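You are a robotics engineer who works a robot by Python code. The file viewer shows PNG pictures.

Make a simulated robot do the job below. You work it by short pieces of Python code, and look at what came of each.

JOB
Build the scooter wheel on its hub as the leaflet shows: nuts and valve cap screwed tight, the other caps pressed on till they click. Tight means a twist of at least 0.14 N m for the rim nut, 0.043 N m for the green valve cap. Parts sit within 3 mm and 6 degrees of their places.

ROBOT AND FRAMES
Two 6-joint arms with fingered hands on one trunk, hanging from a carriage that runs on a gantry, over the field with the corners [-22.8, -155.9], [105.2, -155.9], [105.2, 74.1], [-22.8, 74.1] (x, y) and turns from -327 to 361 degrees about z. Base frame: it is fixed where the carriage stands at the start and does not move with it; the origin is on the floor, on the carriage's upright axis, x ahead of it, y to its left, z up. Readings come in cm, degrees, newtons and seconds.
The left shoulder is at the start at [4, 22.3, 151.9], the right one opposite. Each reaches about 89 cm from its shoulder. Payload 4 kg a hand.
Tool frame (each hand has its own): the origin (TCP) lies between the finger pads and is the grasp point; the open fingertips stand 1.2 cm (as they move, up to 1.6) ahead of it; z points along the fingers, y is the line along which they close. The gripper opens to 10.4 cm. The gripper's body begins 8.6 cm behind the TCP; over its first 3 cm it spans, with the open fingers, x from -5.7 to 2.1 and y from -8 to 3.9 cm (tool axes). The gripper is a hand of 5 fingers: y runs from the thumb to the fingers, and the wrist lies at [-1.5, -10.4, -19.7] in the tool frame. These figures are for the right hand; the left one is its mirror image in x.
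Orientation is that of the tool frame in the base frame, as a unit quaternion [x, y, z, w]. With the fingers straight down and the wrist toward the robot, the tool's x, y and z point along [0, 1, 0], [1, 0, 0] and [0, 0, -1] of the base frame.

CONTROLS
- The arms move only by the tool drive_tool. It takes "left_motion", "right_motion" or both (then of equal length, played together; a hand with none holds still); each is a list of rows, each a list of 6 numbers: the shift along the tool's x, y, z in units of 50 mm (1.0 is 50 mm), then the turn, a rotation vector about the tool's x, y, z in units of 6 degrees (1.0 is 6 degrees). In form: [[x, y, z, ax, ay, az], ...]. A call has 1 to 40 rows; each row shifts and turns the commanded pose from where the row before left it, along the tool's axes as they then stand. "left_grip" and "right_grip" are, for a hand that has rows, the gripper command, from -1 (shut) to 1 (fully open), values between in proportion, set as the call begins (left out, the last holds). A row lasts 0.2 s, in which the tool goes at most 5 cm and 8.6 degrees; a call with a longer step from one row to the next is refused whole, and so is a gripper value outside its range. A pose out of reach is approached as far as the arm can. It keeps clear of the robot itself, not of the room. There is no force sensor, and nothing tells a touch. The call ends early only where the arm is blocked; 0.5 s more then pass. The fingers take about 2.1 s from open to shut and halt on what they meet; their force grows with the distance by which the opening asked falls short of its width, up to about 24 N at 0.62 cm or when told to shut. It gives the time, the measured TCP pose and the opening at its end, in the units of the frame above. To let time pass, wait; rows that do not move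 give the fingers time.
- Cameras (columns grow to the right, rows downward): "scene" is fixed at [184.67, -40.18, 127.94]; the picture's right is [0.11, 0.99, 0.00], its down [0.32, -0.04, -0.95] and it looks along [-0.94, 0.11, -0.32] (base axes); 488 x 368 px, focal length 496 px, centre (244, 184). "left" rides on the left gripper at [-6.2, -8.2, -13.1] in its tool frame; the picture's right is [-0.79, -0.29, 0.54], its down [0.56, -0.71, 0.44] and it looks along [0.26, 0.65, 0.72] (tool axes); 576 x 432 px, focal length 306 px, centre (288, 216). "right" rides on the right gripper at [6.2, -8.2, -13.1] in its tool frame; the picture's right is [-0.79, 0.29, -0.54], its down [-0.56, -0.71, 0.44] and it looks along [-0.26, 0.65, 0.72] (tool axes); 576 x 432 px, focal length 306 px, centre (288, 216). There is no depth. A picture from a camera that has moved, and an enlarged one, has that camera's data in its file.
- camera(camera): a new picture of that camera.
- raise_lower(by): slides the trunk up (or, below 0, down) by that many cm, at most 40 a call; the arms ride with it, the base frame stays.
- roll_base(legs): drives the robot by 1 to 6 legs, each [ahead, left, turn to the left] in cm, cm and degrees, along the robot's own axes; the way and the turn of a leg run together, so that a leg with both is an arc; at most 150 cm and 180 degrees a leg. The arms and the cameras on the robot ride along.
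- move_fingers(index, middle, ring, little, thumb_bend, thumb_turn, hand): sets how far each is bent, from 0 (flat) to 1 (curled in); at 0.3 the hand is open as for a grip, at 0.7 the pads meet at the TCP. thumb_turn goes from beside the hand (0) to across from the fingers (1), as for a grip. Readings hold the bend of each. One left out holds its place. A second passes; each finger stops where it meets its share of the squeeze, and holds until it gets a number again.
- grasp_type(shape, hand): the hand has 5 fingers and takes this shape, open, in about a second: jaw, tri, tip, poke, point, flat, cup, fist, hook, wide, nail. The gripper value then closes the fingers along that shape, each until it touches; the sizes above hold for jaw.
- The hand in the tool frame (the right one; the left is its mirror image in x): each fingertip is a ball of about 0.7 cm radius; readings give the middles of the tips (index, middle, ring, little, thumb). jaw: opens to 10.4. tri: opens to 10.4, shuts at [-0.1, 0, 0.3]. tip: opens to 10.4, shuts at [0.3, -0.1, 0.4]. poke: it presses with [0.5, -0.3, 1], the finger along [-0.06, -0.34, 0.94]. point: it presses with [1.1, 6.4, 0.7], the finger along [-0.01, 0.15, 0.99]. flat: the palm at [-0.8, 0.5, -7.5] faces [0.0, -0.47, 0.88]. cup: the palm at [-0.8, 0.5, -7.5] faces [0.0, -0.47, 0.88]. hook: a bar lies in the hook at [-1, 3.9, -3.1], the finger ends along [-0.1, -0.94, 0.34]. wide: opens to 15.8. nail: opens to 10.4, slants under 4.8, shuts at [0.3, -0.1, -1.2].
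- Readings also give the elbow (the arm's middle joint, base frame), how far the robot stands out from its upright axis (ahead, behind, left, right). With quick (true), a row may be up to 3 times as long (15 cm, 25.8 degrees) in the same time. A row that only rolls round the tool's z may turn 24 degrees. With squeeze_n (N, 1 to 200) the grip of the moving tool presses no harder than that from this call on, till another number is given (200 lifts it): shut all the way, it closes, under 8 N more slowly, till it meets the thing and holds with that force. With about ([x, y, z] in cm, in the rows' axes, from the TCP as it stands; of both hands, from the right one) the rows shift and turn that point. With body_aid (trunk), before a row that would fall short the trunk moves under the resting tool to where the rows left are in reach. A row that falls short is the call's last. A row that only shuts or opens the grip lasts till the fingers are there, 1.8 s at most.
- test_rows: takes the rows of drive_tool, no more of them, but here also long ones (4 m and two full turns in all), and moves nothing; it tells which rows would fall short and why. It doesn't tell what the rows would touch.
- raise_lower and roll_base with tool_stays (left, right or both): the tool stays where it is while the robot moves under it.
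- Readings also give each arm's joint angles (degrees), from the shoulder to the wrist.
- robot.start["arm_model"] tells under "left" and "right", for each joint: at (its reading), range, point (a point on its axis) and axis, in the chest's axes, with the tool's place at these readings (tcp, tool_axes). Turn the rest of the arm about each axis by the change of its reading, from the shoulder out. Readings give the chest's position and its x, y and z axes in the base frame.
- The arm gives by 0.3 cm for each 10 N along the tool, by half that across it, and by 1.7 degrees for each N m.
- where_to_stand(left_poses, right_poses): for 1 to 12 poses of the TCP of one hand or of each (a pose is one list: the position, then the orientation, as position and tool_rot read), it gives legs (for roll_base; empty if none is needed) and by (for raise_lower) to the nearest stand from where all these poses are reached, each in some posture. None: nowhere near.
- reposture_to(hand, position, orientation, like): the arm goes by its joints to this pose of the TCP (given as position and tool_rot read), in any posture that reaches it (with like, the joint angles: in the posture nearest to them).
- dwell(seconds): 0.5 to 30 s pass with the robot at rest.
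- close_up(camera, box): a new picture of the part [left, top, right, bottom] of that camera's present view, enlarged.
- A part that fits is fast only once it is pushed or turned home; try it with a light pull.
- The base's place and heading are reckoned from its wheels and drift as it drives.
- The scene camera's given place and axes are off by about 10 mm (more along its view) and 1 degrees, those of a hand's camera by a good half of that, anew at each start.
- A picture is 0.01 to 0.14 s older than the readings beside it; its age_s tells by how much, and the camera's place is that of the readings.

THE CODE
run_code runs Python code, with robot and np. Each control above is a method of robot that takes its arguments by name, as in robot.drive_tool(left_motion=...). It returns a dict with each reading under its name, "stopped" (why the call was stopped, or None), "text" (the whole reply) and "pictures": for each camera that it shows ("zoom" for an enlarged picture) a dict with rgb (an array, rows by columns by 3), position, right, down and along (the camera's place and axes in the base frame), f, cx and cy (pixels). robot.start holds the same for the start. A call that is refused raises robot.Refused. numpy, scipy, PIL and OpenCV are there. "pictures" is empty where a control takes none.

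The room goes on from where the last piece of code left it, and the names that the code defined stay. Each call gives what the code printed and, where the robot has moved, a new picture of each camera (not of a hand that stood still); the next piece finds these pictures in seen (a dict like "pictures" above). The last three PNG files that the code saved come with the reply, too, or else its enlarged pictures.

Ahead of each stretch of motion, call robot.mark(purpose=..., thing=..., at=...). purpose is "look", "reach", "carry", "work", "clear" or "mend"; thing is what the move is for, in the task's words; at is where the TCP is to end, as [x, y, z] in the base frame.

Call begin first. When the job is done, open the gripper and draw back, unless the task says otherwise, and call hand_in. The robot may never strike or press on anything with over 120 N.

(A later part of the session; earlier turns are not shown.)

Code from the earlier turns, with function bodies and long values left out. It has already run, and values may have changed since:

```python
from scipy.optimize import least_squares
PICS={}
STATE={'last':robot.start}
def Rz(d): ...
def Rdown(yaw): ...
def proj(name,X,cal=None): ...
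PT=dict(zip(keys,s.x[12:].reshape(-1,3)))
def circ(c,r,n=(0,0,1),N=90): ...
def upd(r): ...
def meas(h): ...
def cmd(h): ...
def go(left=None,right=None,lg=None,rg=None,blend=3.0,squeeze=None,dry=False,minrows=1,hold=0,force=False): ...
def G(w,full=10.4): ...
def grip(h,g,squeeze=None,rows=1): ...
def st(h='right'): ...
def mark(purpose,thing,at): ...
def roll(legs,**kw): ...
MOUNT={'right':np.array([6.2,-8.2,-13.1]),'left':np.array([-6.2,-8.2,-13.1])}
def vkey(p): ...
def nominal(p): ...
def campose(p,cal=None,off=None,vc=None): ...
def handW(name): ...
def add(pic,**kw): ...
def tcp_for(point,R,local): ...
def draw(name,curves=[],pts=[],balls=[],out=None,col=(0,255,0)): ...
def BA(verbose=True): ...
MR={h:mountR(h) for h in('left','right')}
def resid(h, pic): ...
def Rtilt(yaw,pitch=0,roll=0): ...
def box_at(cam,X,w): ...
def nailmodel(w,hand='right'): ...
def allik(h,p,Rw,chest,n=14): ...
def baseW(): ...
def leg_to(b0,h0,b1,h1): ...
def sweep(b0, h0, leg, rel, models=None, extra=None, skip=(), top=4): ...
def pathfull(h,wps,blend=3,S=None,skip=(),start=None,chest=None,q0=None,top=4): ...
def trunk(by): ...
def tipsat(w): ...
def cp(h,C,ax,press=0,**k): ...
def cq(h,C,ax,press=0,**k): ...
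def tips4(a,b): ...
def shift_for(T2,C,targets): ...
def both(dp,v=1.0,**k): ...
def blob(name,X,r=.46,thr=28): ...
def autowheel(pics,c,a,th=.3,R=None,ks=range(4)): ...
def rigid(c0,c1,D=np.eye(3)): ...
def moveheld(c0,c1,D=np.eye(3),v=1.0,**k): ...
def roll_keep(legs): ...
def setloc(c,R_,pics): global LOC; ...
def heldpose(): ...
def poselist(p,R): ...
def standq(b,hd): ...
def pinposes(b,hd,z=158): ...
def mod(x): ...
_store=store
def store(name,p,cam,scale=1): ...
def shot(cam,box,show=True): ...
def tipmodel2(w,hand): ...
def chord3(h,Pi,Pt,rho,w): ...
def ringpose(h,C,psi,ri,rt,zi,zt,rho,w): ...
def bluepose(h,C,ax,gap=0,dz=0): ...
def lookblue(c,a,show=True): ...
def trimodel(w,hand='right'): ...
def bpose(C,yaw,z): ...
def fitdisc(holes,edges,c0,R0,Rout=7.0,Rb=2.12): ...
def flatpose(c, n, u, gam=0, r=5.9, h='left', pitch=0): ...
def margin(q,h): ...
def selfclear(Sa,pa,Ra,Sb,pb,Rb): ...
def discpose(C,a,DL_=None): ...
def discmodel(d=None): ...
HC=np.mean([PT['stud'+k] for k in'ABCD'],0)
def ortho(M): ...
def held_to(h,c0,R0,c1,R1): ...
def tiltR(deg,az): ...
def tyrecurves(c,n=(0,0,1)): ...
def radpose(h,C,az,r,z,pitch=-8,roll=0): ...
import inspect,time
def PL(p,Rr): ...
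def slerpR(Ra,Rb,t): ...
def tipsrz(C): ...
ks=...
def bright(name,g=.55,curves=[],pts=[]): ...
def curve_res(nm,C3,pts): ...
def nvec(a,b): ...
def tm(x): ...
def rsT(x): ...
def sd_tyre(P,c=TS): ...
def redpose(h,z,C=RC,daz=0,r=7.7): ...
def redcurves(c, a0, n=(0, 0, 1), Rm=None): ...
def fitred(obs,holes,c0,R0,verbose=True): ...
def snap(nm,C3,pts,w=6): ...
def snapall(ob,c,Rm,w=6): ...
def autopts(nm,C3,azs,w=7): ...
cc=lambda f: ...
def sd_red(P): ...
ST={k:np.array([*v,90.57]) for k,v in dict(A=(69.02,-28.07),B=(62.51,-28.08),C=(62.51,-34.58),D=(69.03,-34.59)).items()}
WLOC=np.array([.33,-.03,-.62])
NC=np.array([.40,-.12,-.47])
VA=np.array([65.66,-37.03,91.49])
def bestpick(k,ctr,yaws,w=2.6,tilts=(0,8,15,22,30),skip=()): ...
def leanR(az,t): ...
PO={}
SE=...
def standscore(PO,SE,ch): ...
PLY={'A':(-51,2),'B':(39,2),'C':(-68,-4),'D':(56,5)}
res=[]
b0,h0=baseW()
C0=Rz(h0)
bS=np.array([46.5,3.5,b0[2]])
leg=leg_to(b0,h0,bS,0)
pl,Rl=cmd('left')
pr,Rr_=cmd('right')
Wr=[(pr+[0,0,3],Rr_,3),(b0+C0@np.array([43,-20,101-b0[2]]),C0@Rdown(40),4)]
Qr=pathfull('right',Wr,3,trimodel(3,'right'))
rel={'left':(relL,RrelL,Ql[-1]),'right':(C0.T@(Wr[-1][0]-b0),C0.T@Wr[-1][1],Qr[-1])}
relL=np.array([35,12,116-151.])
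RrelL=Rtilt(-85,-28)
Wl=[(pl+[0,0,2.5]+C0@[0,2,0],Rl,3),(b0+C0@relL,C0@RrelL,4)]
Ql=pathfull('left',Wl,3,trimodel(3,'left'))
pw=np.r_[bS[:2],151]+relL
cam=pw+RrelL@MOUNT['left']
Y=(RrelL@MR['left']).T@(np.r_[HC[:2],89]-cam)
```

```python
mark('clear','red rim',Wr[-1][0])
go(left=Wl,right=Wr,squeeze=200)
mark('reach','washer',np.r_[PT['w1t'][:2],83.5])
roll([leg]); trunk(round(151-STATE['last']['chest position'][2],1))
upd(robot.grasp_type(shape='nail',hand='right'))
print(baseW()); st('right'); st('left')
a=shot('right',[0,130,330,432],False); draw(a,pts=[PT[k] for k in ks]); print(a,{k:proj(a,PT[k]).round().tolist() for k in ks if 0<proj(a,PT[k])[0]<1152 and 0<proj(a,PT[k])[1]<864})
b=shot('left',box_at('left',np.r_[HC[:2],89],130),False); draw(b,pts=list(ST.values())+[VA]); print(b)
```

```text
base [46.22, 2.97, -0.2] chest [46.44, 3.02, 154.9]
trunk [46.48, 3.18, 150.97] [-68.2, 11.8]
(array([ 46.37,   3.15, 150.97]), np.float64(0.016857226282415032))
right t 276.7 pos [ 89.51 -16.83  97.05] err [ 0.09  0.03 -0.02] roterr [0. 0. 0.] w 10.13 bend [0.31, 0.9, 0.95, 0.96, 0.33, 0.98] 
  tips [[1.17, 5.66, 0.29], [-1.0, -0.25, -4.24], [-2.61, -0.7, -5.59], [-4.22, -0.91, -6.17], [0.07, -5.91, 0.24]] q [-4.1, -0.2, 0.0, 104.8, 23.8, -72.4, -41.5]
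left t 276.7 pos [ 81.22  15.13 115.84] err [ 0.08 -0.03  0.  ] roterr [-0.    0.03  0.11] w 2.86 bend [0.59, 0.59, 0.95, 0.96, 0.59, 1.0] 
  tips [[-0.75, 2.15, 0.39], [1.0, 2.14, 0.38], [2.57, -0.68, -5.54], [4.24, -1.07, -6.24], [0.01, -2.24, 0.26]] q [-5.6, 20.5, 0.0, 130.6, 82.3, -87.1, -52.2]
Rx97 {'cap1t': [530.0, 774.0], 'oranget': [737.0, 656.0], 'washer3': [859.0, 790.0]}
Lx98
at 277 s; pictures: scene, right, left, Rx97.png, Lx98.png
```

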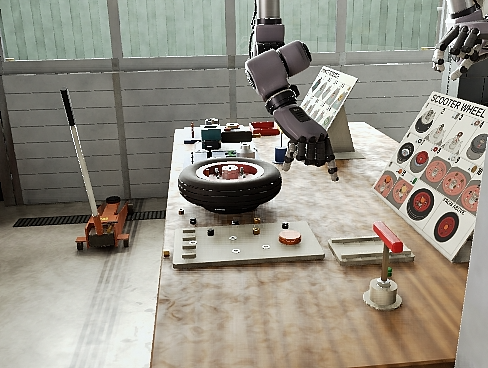

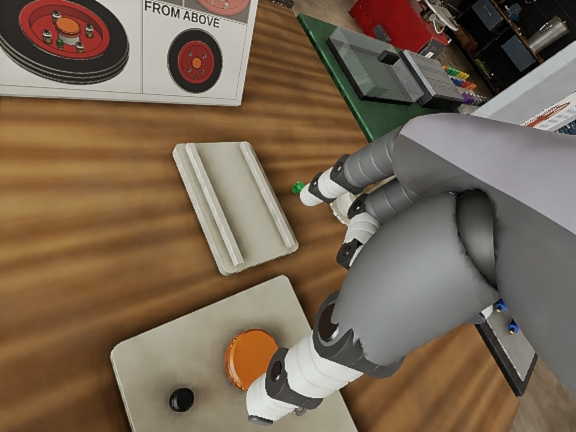

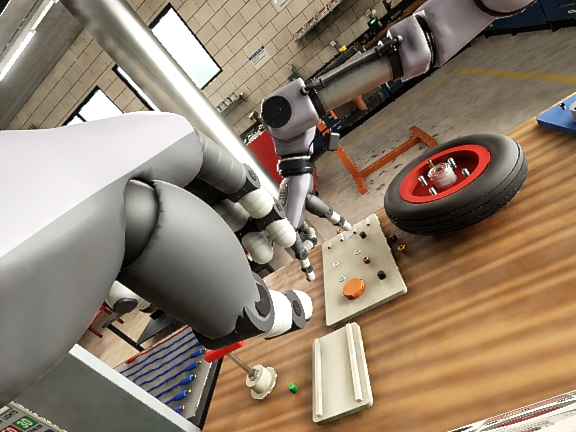

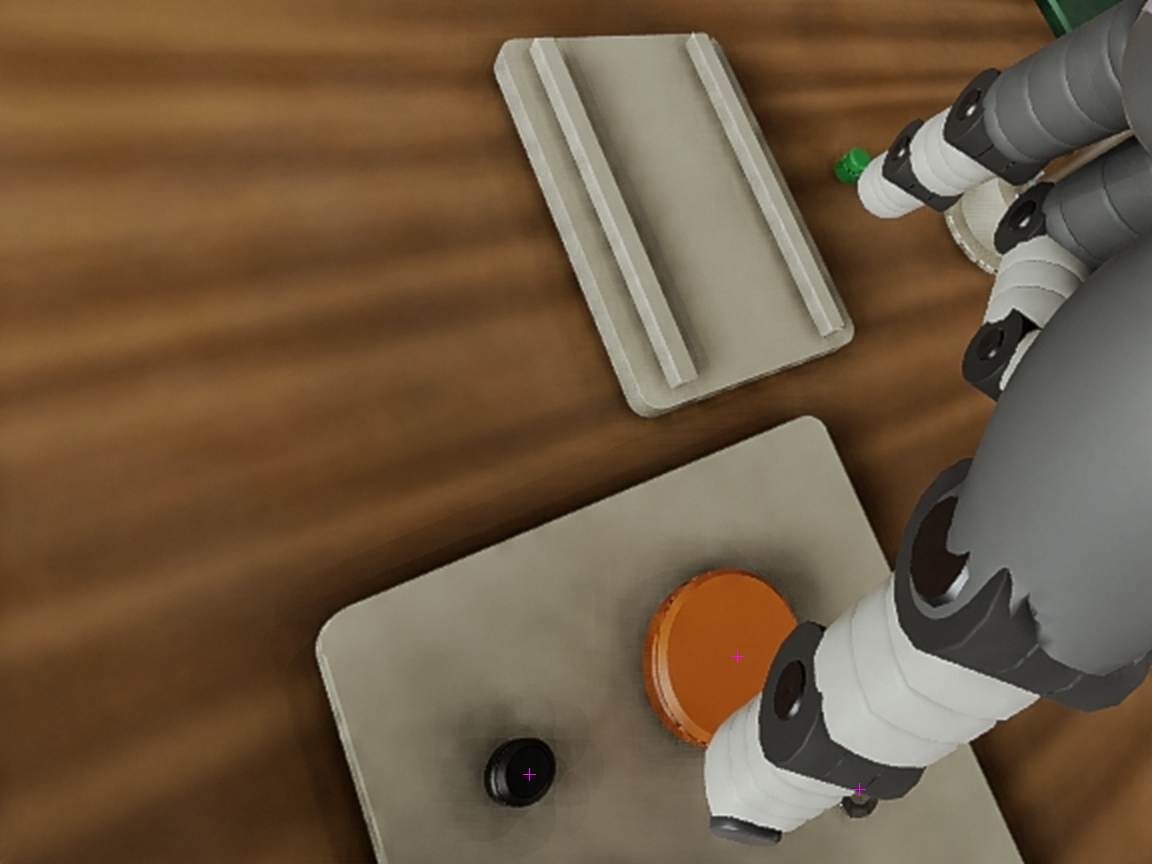

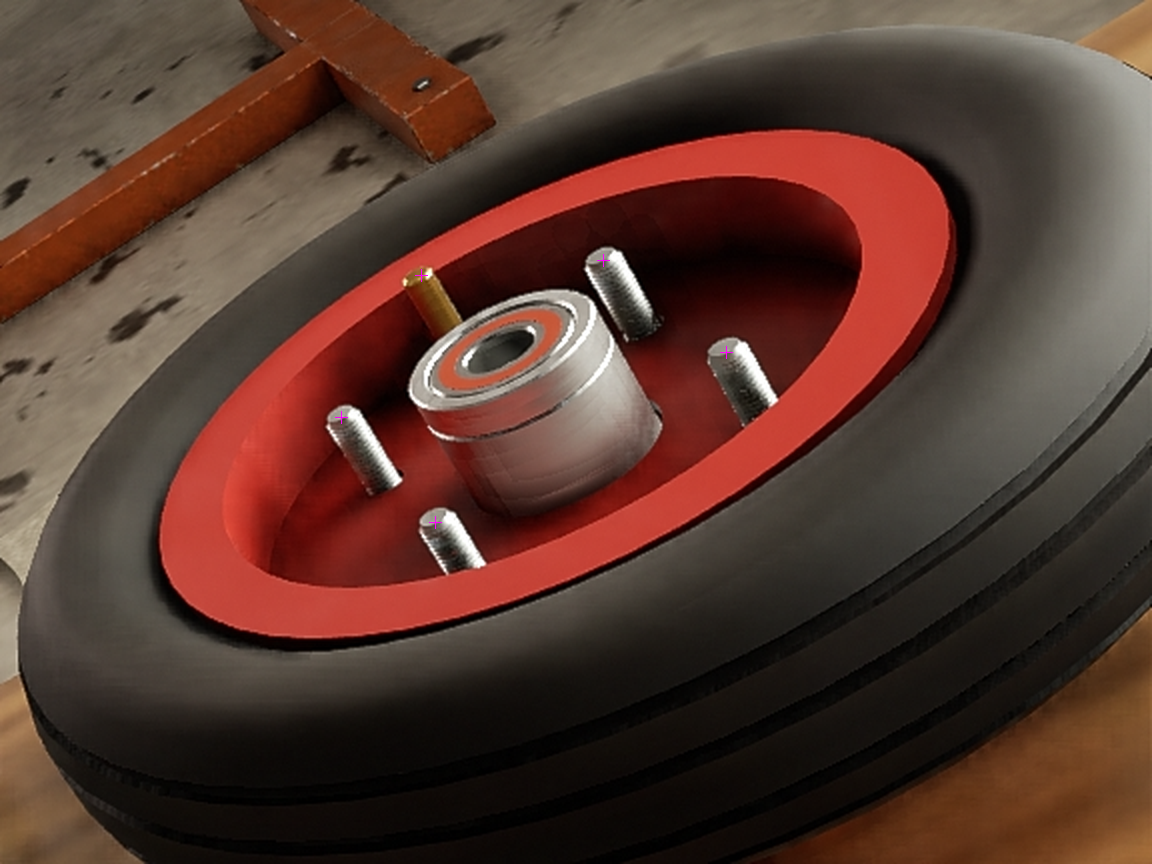

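```python
add('Lx98',studA=(433,517),studB=(725,347),studC=(601,256),studD=(340,413)); add('Rx97',cap1t=(529,767),green=(855,159))
BA()
print({k:PT['stud'+k].round(2) for k in 'ABCD'})
ZY=83.0
def nailpose(k,yaw,dz=0): Rr=Rdown(yaw); return tcp_for(np.r_[PT[k][:2],ZY+dz],Rr,NC),Rr
p,Rr=nailpose('w1t',8,.6)
Wr=[(p+[0,0,4],Rr,3.5),(p,Rr,1.5)]
pathfull('right',Wr,3,nailmodel(2.6))
mark('reach','washer',p)
go(right=Wr,rg=G(2.6),squeeze=200); st('right')
def wcurves(c,n=(0,0,1)): return [circ(c,.8,n,37),circ(c,.425,n,37)]
a=shot('right',box_at('right',PT['w1t']+[0,0,.5],110),False); draw(a,wcurves(PT['w1t']),pts=[meas('right')[0]+meas('right')[1]@NC])
b=shot('scene',box_at('scene',PT['w1t']+[0,0,1],60),False); draw(b,wcurves(PT['w1t']),pts=[meas('right')[0]+meas('right')[1]@NC]); print(a,b,resid('right',a))
```

```text
tip b2 [-0.05, -2.72, 0.27] [ 0.11 -0.1 ]
rms 0.5528285777224324
scene [ 0.03  0.35 -0.66 -0.2  -0.49  0.91] +- [0.28 0.11 0.18 0.05 0.11 0.06]
right [-0.7   0.2   0.29  0.   -0.04  0.04] +- [0.03 0.03 0.04 0.05 0.05 0.06]
left [ 0.11  0.51 -0.25  0.27  0.47  0.21] +- [0.05 0.05 0.05 0.07 0.07 0.07]
stand 14 [ 0.02  0.03 -0.    0.03] +- [0.12 0.15 0.02 0.19]
stand 15 [ 0.02  0.03  0.   -0.12] +- [0.15 0.17 0.02 0.19]
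('left', 263.6) [ 0.02  0.03 -0.    0.03 -0.02  0.02]
('right', 263.6) [-0.02 -0.03 -0.03 -0.03  0.03 -0.01]
('left', 276.7) [ 0.01  0.02 -0.02  0.07 -0.02  0.04]
('right', 276.7) [-0.01 -0.02  0.06  0.03 -0.09 -0.01]
{'A': array([ 69.  , -28.07,  90.58]), 'B': array([ 62.49, -28.08,  90.56]), 'C': array([ 62.5 , -34.59,  90.57]), 'D': array([ 69.  , -34.59,  90.57])}
right rows 10 ikerr 0 qmin [ -6.   0.  71.  24. -72. -41.] qmax [ -2.  14. 105.  28. -35. -17.] [(0.61, 'index', 'tray'), (0.61, 'thumb', 'tray'), (1.63, 'index', 'table'), (2.38, 'thumb', 'cap4')]
right t 279.6 pos [ 89.65 -33.17  83.03] err [ 0.05  0.03 -0.1 ] roterr [0.32 0.02 0.23] w 2.67 bend [0.71, 0.93, 0.95, 0.96, 0.5, 1.0] 
  tips [[0.82, 1.9, -1.17], [-0.93, -0.48, -4.67], [-2.61, -0.7, -5.59], [-4.22, -0.91, -6.17], [0.09, -2.1, -1.32]] q [-1.2, 13.4, 0.0, 70.6, 28.4, -34.5, -22.0]
Rx99 Sx100 [ 0.02 -0.1  -0.13]
at 280 s; pictures: scene, right, Rx99.png, Sx100.png
```

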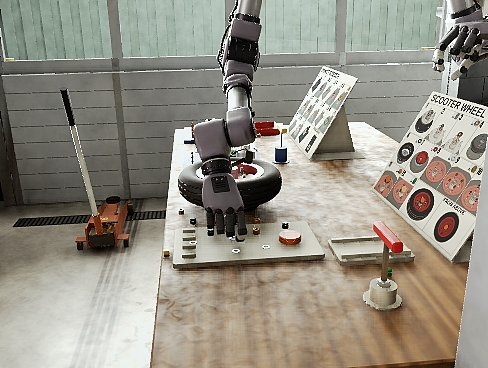

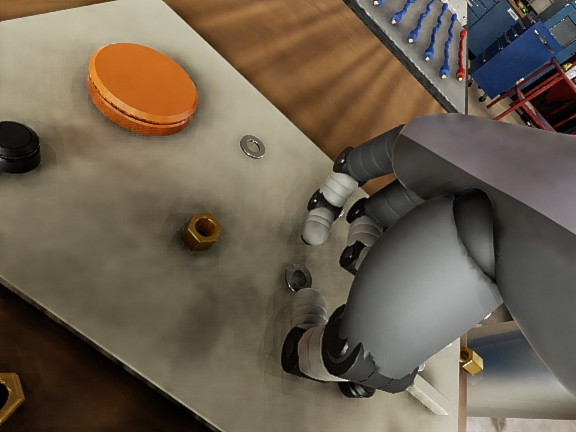

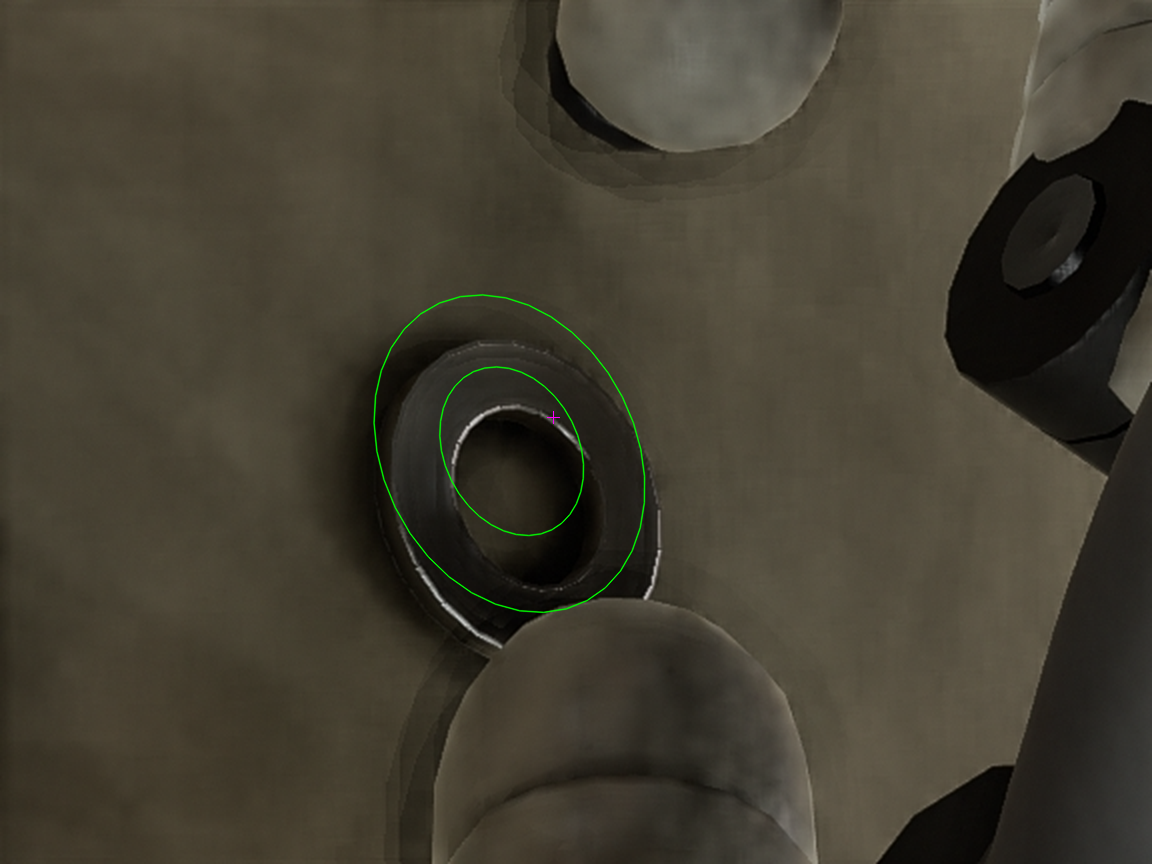

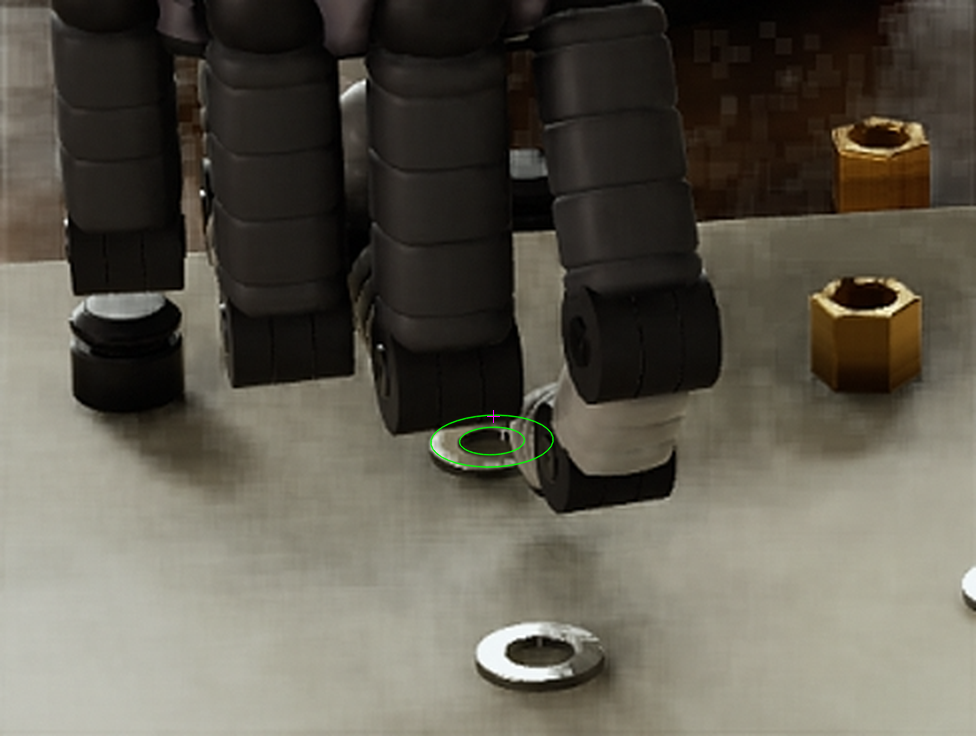

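```python
a=shot('right',[140,110,380,310],False); draw(a,wcurves(PT['w1t'])+wcurves(PT['washer3']),pts=[PT['nut3']]); print(a,resid('right',a),handW(a)[0],handW('Rx99')[0])
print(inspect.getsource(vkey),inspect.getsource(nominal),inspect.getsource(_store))
```

```text
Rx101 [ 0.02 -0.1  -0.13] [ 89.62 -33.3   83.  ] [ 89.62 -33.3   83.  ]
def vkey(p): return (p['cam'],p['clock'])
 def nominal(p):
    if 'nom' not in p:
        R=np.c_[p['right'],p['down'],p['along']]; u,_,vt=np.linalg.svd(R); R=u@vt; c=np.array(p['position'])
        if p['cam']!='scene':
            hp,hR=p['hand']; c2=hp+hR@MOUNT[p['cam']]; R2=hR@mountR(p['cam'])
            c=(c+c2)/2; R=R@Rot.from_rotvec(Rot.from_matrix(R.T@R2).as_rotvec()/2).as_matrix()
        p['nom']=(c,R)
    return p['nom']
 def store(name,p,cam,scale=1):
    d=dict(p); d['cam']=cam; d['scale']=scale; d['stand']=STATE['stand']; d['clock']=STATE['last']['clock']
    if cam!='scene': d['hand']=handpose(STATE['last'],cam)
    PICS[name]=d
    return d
at 280 s; pictures: Rx101.png
```

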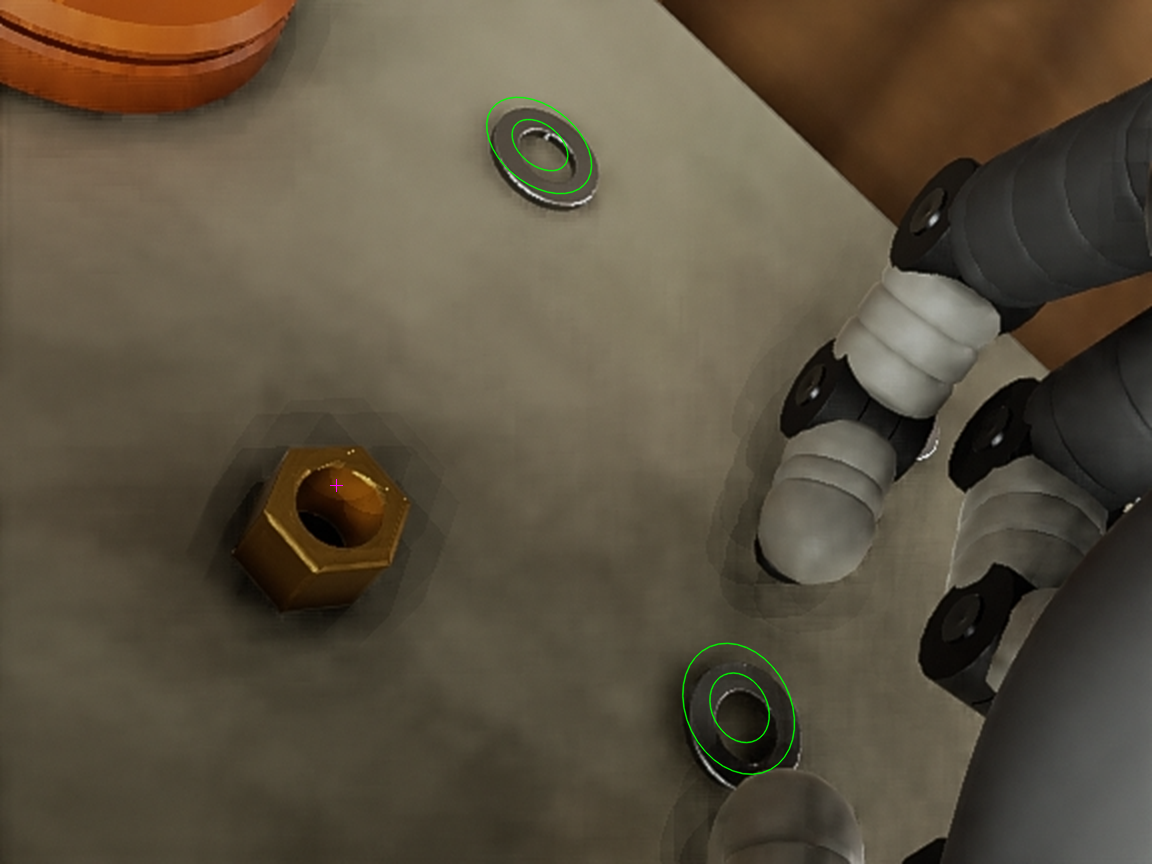

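```python
add('Rx101',washer3=(544,154),nut3=(340,505),w1t=(745,726)); add('Rx99',w1t=(528,498))
BA(); print(resid('right','Rx101'),handW('Rx101')[0],meas('right')[0],cmd('right')[0])
print({k:PT[k].round(2) for k in('w1t','washer3','nut3')}); print(STATE['last']['chest position'],STATE['last']['robot x, y, heading'])
print(PICS['Rx101']['position'],PICS['Rx101']['hand'][0]+PICS['Rx101']['hand'][1]@MOUNT['right'])
```

```text
tip b2 [-0.05, -2.72, 0.27] [ 0.11 -0.1 ]
rms 0.5569310652002715
scene [-0.01  0.35 -0.65 -0.21 -0.47  0.92] +- [0.28 0.11 0.18 0.05 0.1  0.06]
right [-0.7   0.19  0.29 -0.02 -0.03  0.05] +- [0.03 0.03 0.03 0.05 0.05 0.06]
left [ 0.1   0.51 -0.25  0.28  0.48  0.2 ] +- [0.05 0.05 0.05 0.07 0.07 0.07]
stand 14 [ 0.04  0.04 -0.    0.02] +- [0.12 0.15 0.02 0.19]
stand 15 [ 0.12  0.09  0.   -0.09] +- [0.14 0.14 0.02 0.16]
('right', 263.6) [-0.02 -0.03 -0.03 -0.03  0.03 -0.01]
('left', 276.7) [-0.01  0.01 -0.02  0.05  0.01 -0.  ]
('right', 276.7) [-0.06 -0.06  0.06 -0.03 -0.04 -0.04]
('right', 279.6) [ 0.06  0.05 -0.04  0.02  0.   -0.  ]
[ 0.08 -0.05 -0.17] [ 89.8  -33.17  82.95] [ 89.76 -33.09  83.03] [ 89.71 -33.12  83.13]
{'w1t': array([ 89.41, -32.84,  83.15]), 'washer3': array([ 94.54, -26.52,  83.14]), 'nut3': array([ 87.63, -27.64,  84.13])}
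[46.47, 3.18, 150.97] [46.25, 3.01, -0.1]
[ 80.7  -28.43  96.1 ] [ 80.69 -28.24  96.16]
at 280 s; pictures: none, as the robot has not moved
```

```python
pa,Ra=handW('Rx101'); pt,Rt=nailpose('w1t',8,-.15)
d=pt-pa; d[2]=pt[2]-83.02; print(d)
pc,Rc=cmd('right')
go(right=[(pc+d*[1,1,.2],Rc,.5),(pc+d,Rc,.4)],blend=.1)
st('right')
grip('right',-1,squeeze=5); st('right')
mark('carry','washer',tcp_for(ST['B'],Rtilt(*PLY['B']),WLOC))
go(right=[(cmd('right')[0]+[0,0,2.4],Rc,.8)]); st('right')
pm,Rm=meas('right'); a=shot('right',[245,215,355,300],False); bright(a,.6,wcurves(pm+Rm@WLOC,Rm[:,2])); print(a)
```

```text
[-0.22 -0.05 -0.64]
right t 280.4 pos [ 89.58 -33.12  82.38] err [ 0.08  0.05 -0.11] roterr [0.32 0.02 0.23] w 2.68 bend [0.71, 0.93, 0.95, 0.96, 0.5, 1.0] 
  tips [[0.82, 1.9, -1.17], [-0.93, -0.48, -4.67], [-2.61, -0.7, -5.59], [-4.22, -0.91, -6.17], [0.09, -2.1, -1.32]] q [-1.1, 13.4, 0.0, 69.4, 29.2, -33.6, -23.0]
right t 281.1 pos [ 89.56 -33.14  82.36] err [ 0.06  0.03 -0.13] roterr [0.16 0.01 0.23] w 1.85 bend [0.73, 0.93, 0.95, 0.96, 0.5, 1.0] 
  tips [[0.74, 1.35, -1.2], [-0.93, -0.48, -4.67], [-2.61, -0.7, -5.59], [-4.22, -0.91, -6.17], [0.05, -1.59, -1.3]] q [-1.0, 13.4, 0.0, 69.4, 29.2, -33.6, -23.0]
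right t 282.4 pos [ 89.66 -33.25  84.83] err [ 0.16 -0.08 -0.06] roterr [0.16 0.01 0.23] w 0.87 bend [0.74, 0.97, 1.0, 1.0, 0.5, 1.0] 
  tips [[0.71, 0.91, -1.23], [-0.97, -0.43, -5.42], [-2.53, -0.7, -6.2], [-4.19, -0.91, -6.74], [0.03, -1.48, -1.34]] q [-3.3, 14.2, 0.0, 76.1, 26.8, -37.5, -18.9]
Rx102
at 282 s; pictures: scene, right, Rx102.png
```

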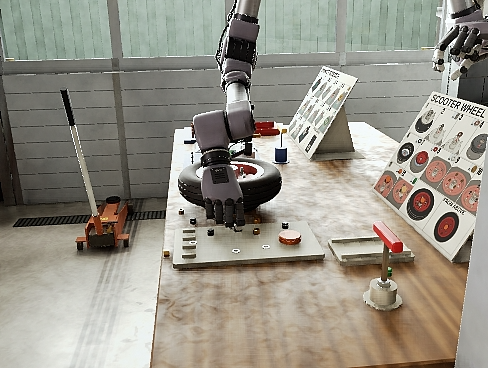

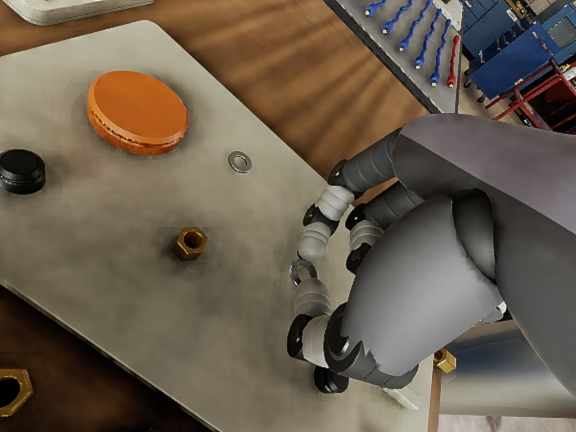

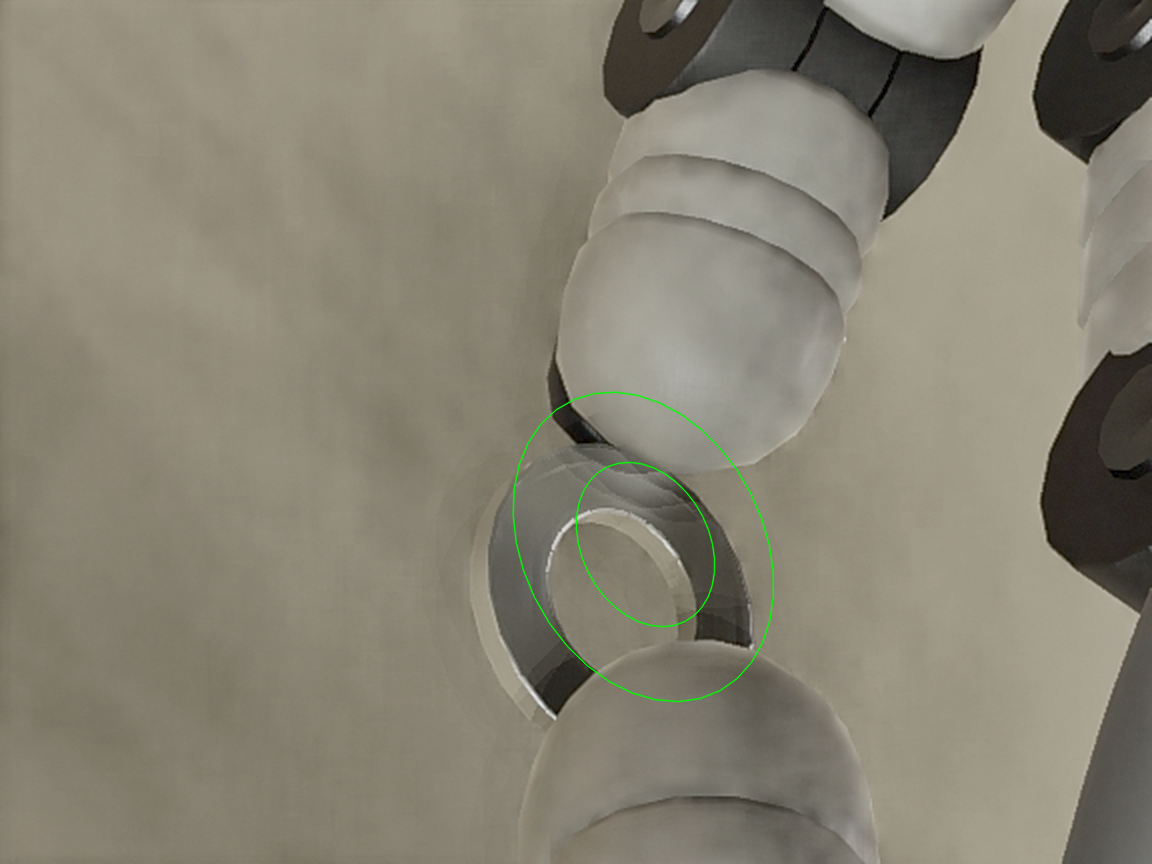

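```python
def locray(name,u,v):
    p=PICS[name]; h=p['cam']; c,R=campose(p); hp,hR=handW(name); d=R@np.array([(u/p['scale']-p['cx'])/p['f'],(v/p['scale']-p['cy'])/p['f'],1.])
    return hR.T@(c-hp),hR.T@d/np.linalg.norm(d)
def locz(name,u,v,z): o,d=locray(name,u,v); return o+d*(z-o[2])/d[2]
def delta(X,obs):
    # obs: (pic,(u,v) of the held thing,(u,v) of the target or None, weight); returns held - target
    def rs_(d):
        r=[]
        for n,a_,b_,w in obs:
            s=np.linalg.norm(X-campose(PICS[n])[0])/(PICS[n]['f']*PICS[n]['scale']); b_=proj(n,X) if b_ is None else np.array(b_)
            r+=list(w*s*((proj(n,X+d)-proj(n,X))-(np.array(a_)-b_)))
        return r
    s=least_squares(rs_,np.zeros(3)); print('delta',s.x.round(2),'res',s.fun.round(2)); return s.x
def studcurves(k): return [circ(ST[k],.27,(0,0,1),25)]
for k in 'ABCD': ST[k]=np.r_[PT['stud'+k][:2],90.57]
WL_=locz('Rx102',622,592,-.62); print(WL_)
Rr=Rtilt(*PLY['B']); pB=tcp_for(ST['B']+[0,0,.65],Rr,WL_); pc,Rc=cmd('right')
Wr=[(np.r_[pc[:2]+[-2,0],93.3],slerpR(Rc,Rr,.2),3.5),(np.r_[pB[:2],93.3],Rr,4),(pB,Rr,1.2)]
pathfull('right',Wr,[4,1.5,1],nailmodel(1.2))
go(right=Wr,blend=[4,1.5,1],hold=1); st('right')
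def tri_look(X,curves,wr=96,wl=48,ws=40,g=.7):
    N=[shot('right',box_at('right',X,wr),False),shot('left',box_at('left',X,wl),False),shot('scene',box_at('scene',X,ws),False)]
    for n in N: bright(n,g,curves)
    print(N,[proj(n,X).round().tolist() for n in N]); return N
pm,Rm=cmd('right'); N=tri_look(ST['B'],wcurves(pm+Rm@WL_,Rm[:,2])[1:]+studcurves('B'))
```

```text
[ 0.41 -0.21 -0.62]
right rows 12 ikerr 0 qmin [-51.  14.  77.  26. -49. -43.] qmax [ -4.  31. 121.  45. -36. -16.] [(0.71, 'thumb', 'studs'), (0.8, 'index', 'studs'), (1.06, 'index', 'red'), (2.07, 'thumb', 'post')]
right t 285.2 pos [ 62.69 -28.27  90.61] err [-0.2   0.02  0.02] roterr [ 0.42 -0.13  0.23] w 0.89 bend [0.74, 1.0, 1.0, 1.0, 0.5, 1.0] 
  tips [[0.71, 0.91, -1.23], [-0.91, -0.29, -5.71], [-2.74, -0.56, -6.39], [-4.3, -0.82, -6.95], [0.03, -1.48, -1.34]] q [-48.5, 27.6, 0.0, 115.8, 46.1, -35.9, -44.0]
['Rx103', 'Lx104', 'Sx105'] [[572.0, 412.0], [507.0, 448.0], [501.0, 377.0]]
at 285 s; pictures: scene, right, Rx103.png, Lx104.png, Sx105.png
```

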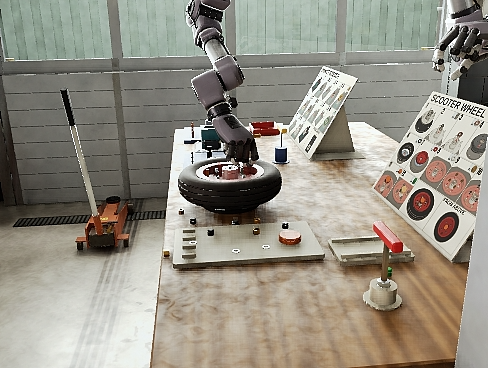

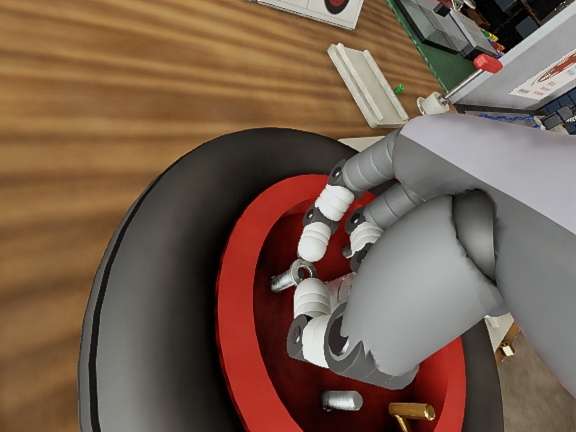

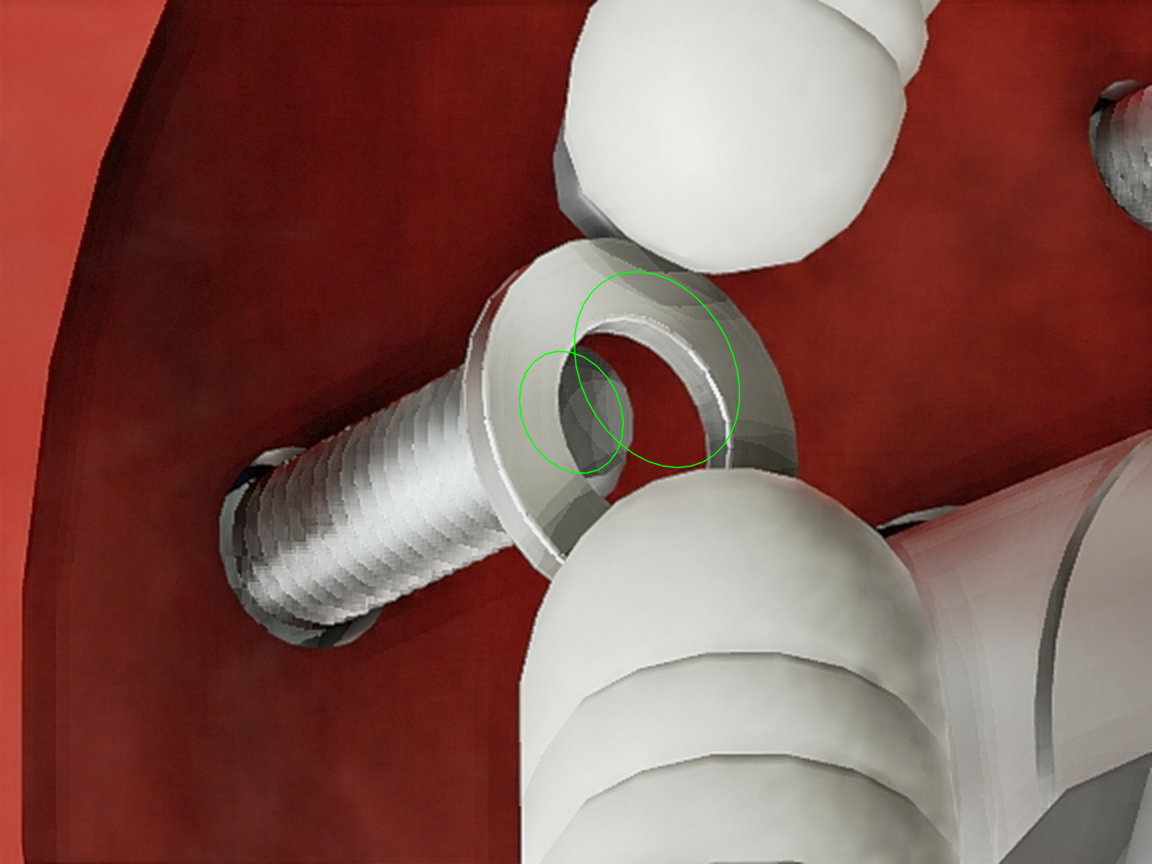

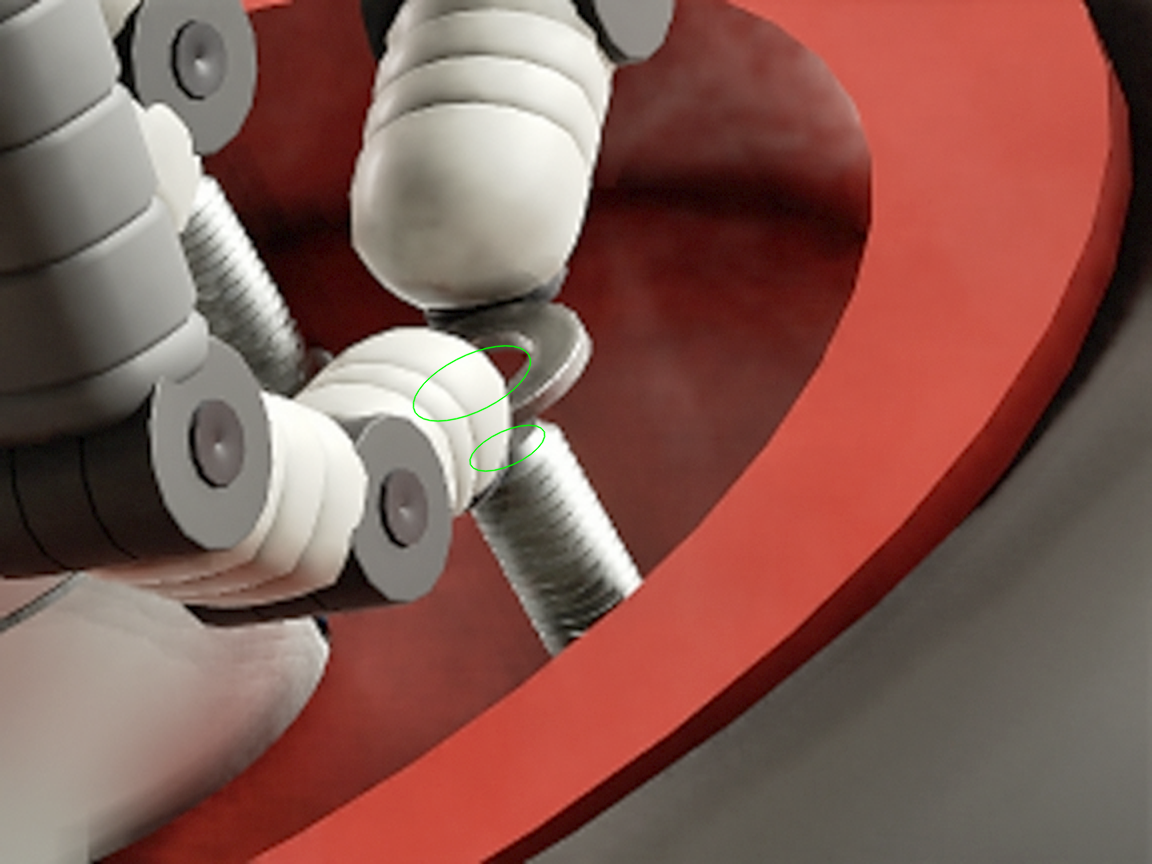

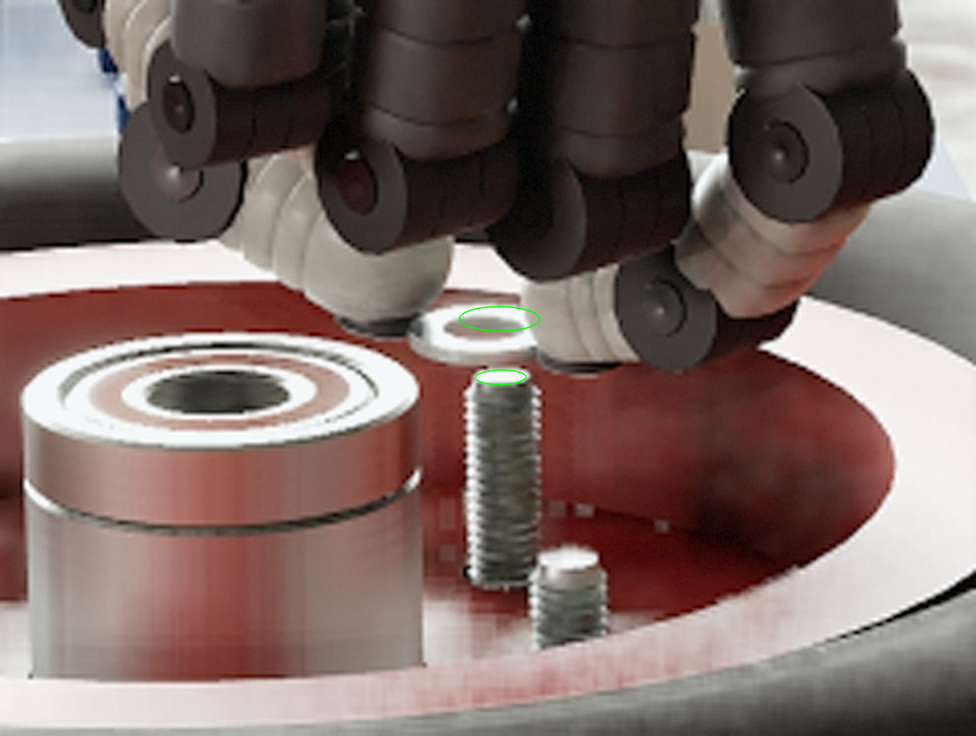

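```python
d=delta(ST['B'],[('Rx103',(640,421),(572,410),1),('Lx104',(475,373),(510,445),.6),('Sx105',(487,329),(503,377),1)])
pc,Rc=cmd('right'); pw=ST['B']+d; print('loc',handW('Rx103')[1].T@(pw-handW('Rx103')[0]))
go(right=[(pc-d*[1,1,0]+[0,0,-.12],Rc,.3),(pc-d+[0,0,-.25],Rc,.3)],blend=.05,hold=1); st('right')
N=tri_look(ST['B'],wcurves(ST['B']+[0,0,-.25])[1:]+studcurves('B'))
```

```text
delta [-0.09 -0.17  0.53] res [ 0.02 -0.01  0.04  0.03 -0.02 -0.01]
loc [ 0.35 -0.2  -0.57]
right t 286.1 pos [ 62.99 -28.23  89.81] err [ 0.01 -0.12 -0.  ] roterr [ 0.31 -0.08  0.23] w 0.89 bend [0.74, 1.0, 1.0, 1.0, 0.5, 1.0] 
  tips [[0.71, 0.91, -1.23], [-0.91, -0.29, -5.71], [-2.74, -0.56, -6.39], [-4.3, -0.82, -6.95], [0.03, -1.48, -1.34]] q [-47.4, 26.4, 0.0, 114.3, 46.6, -36.3, -45.6]
['Rx106', 'Lx107', 'Sx108'] [[590.0, 414.0], [509.0, 471.0], [501.0, 377.0]]
at 286 s; pictures: scene, right, Rx106.png, Lx107.png, Sx108.png
```

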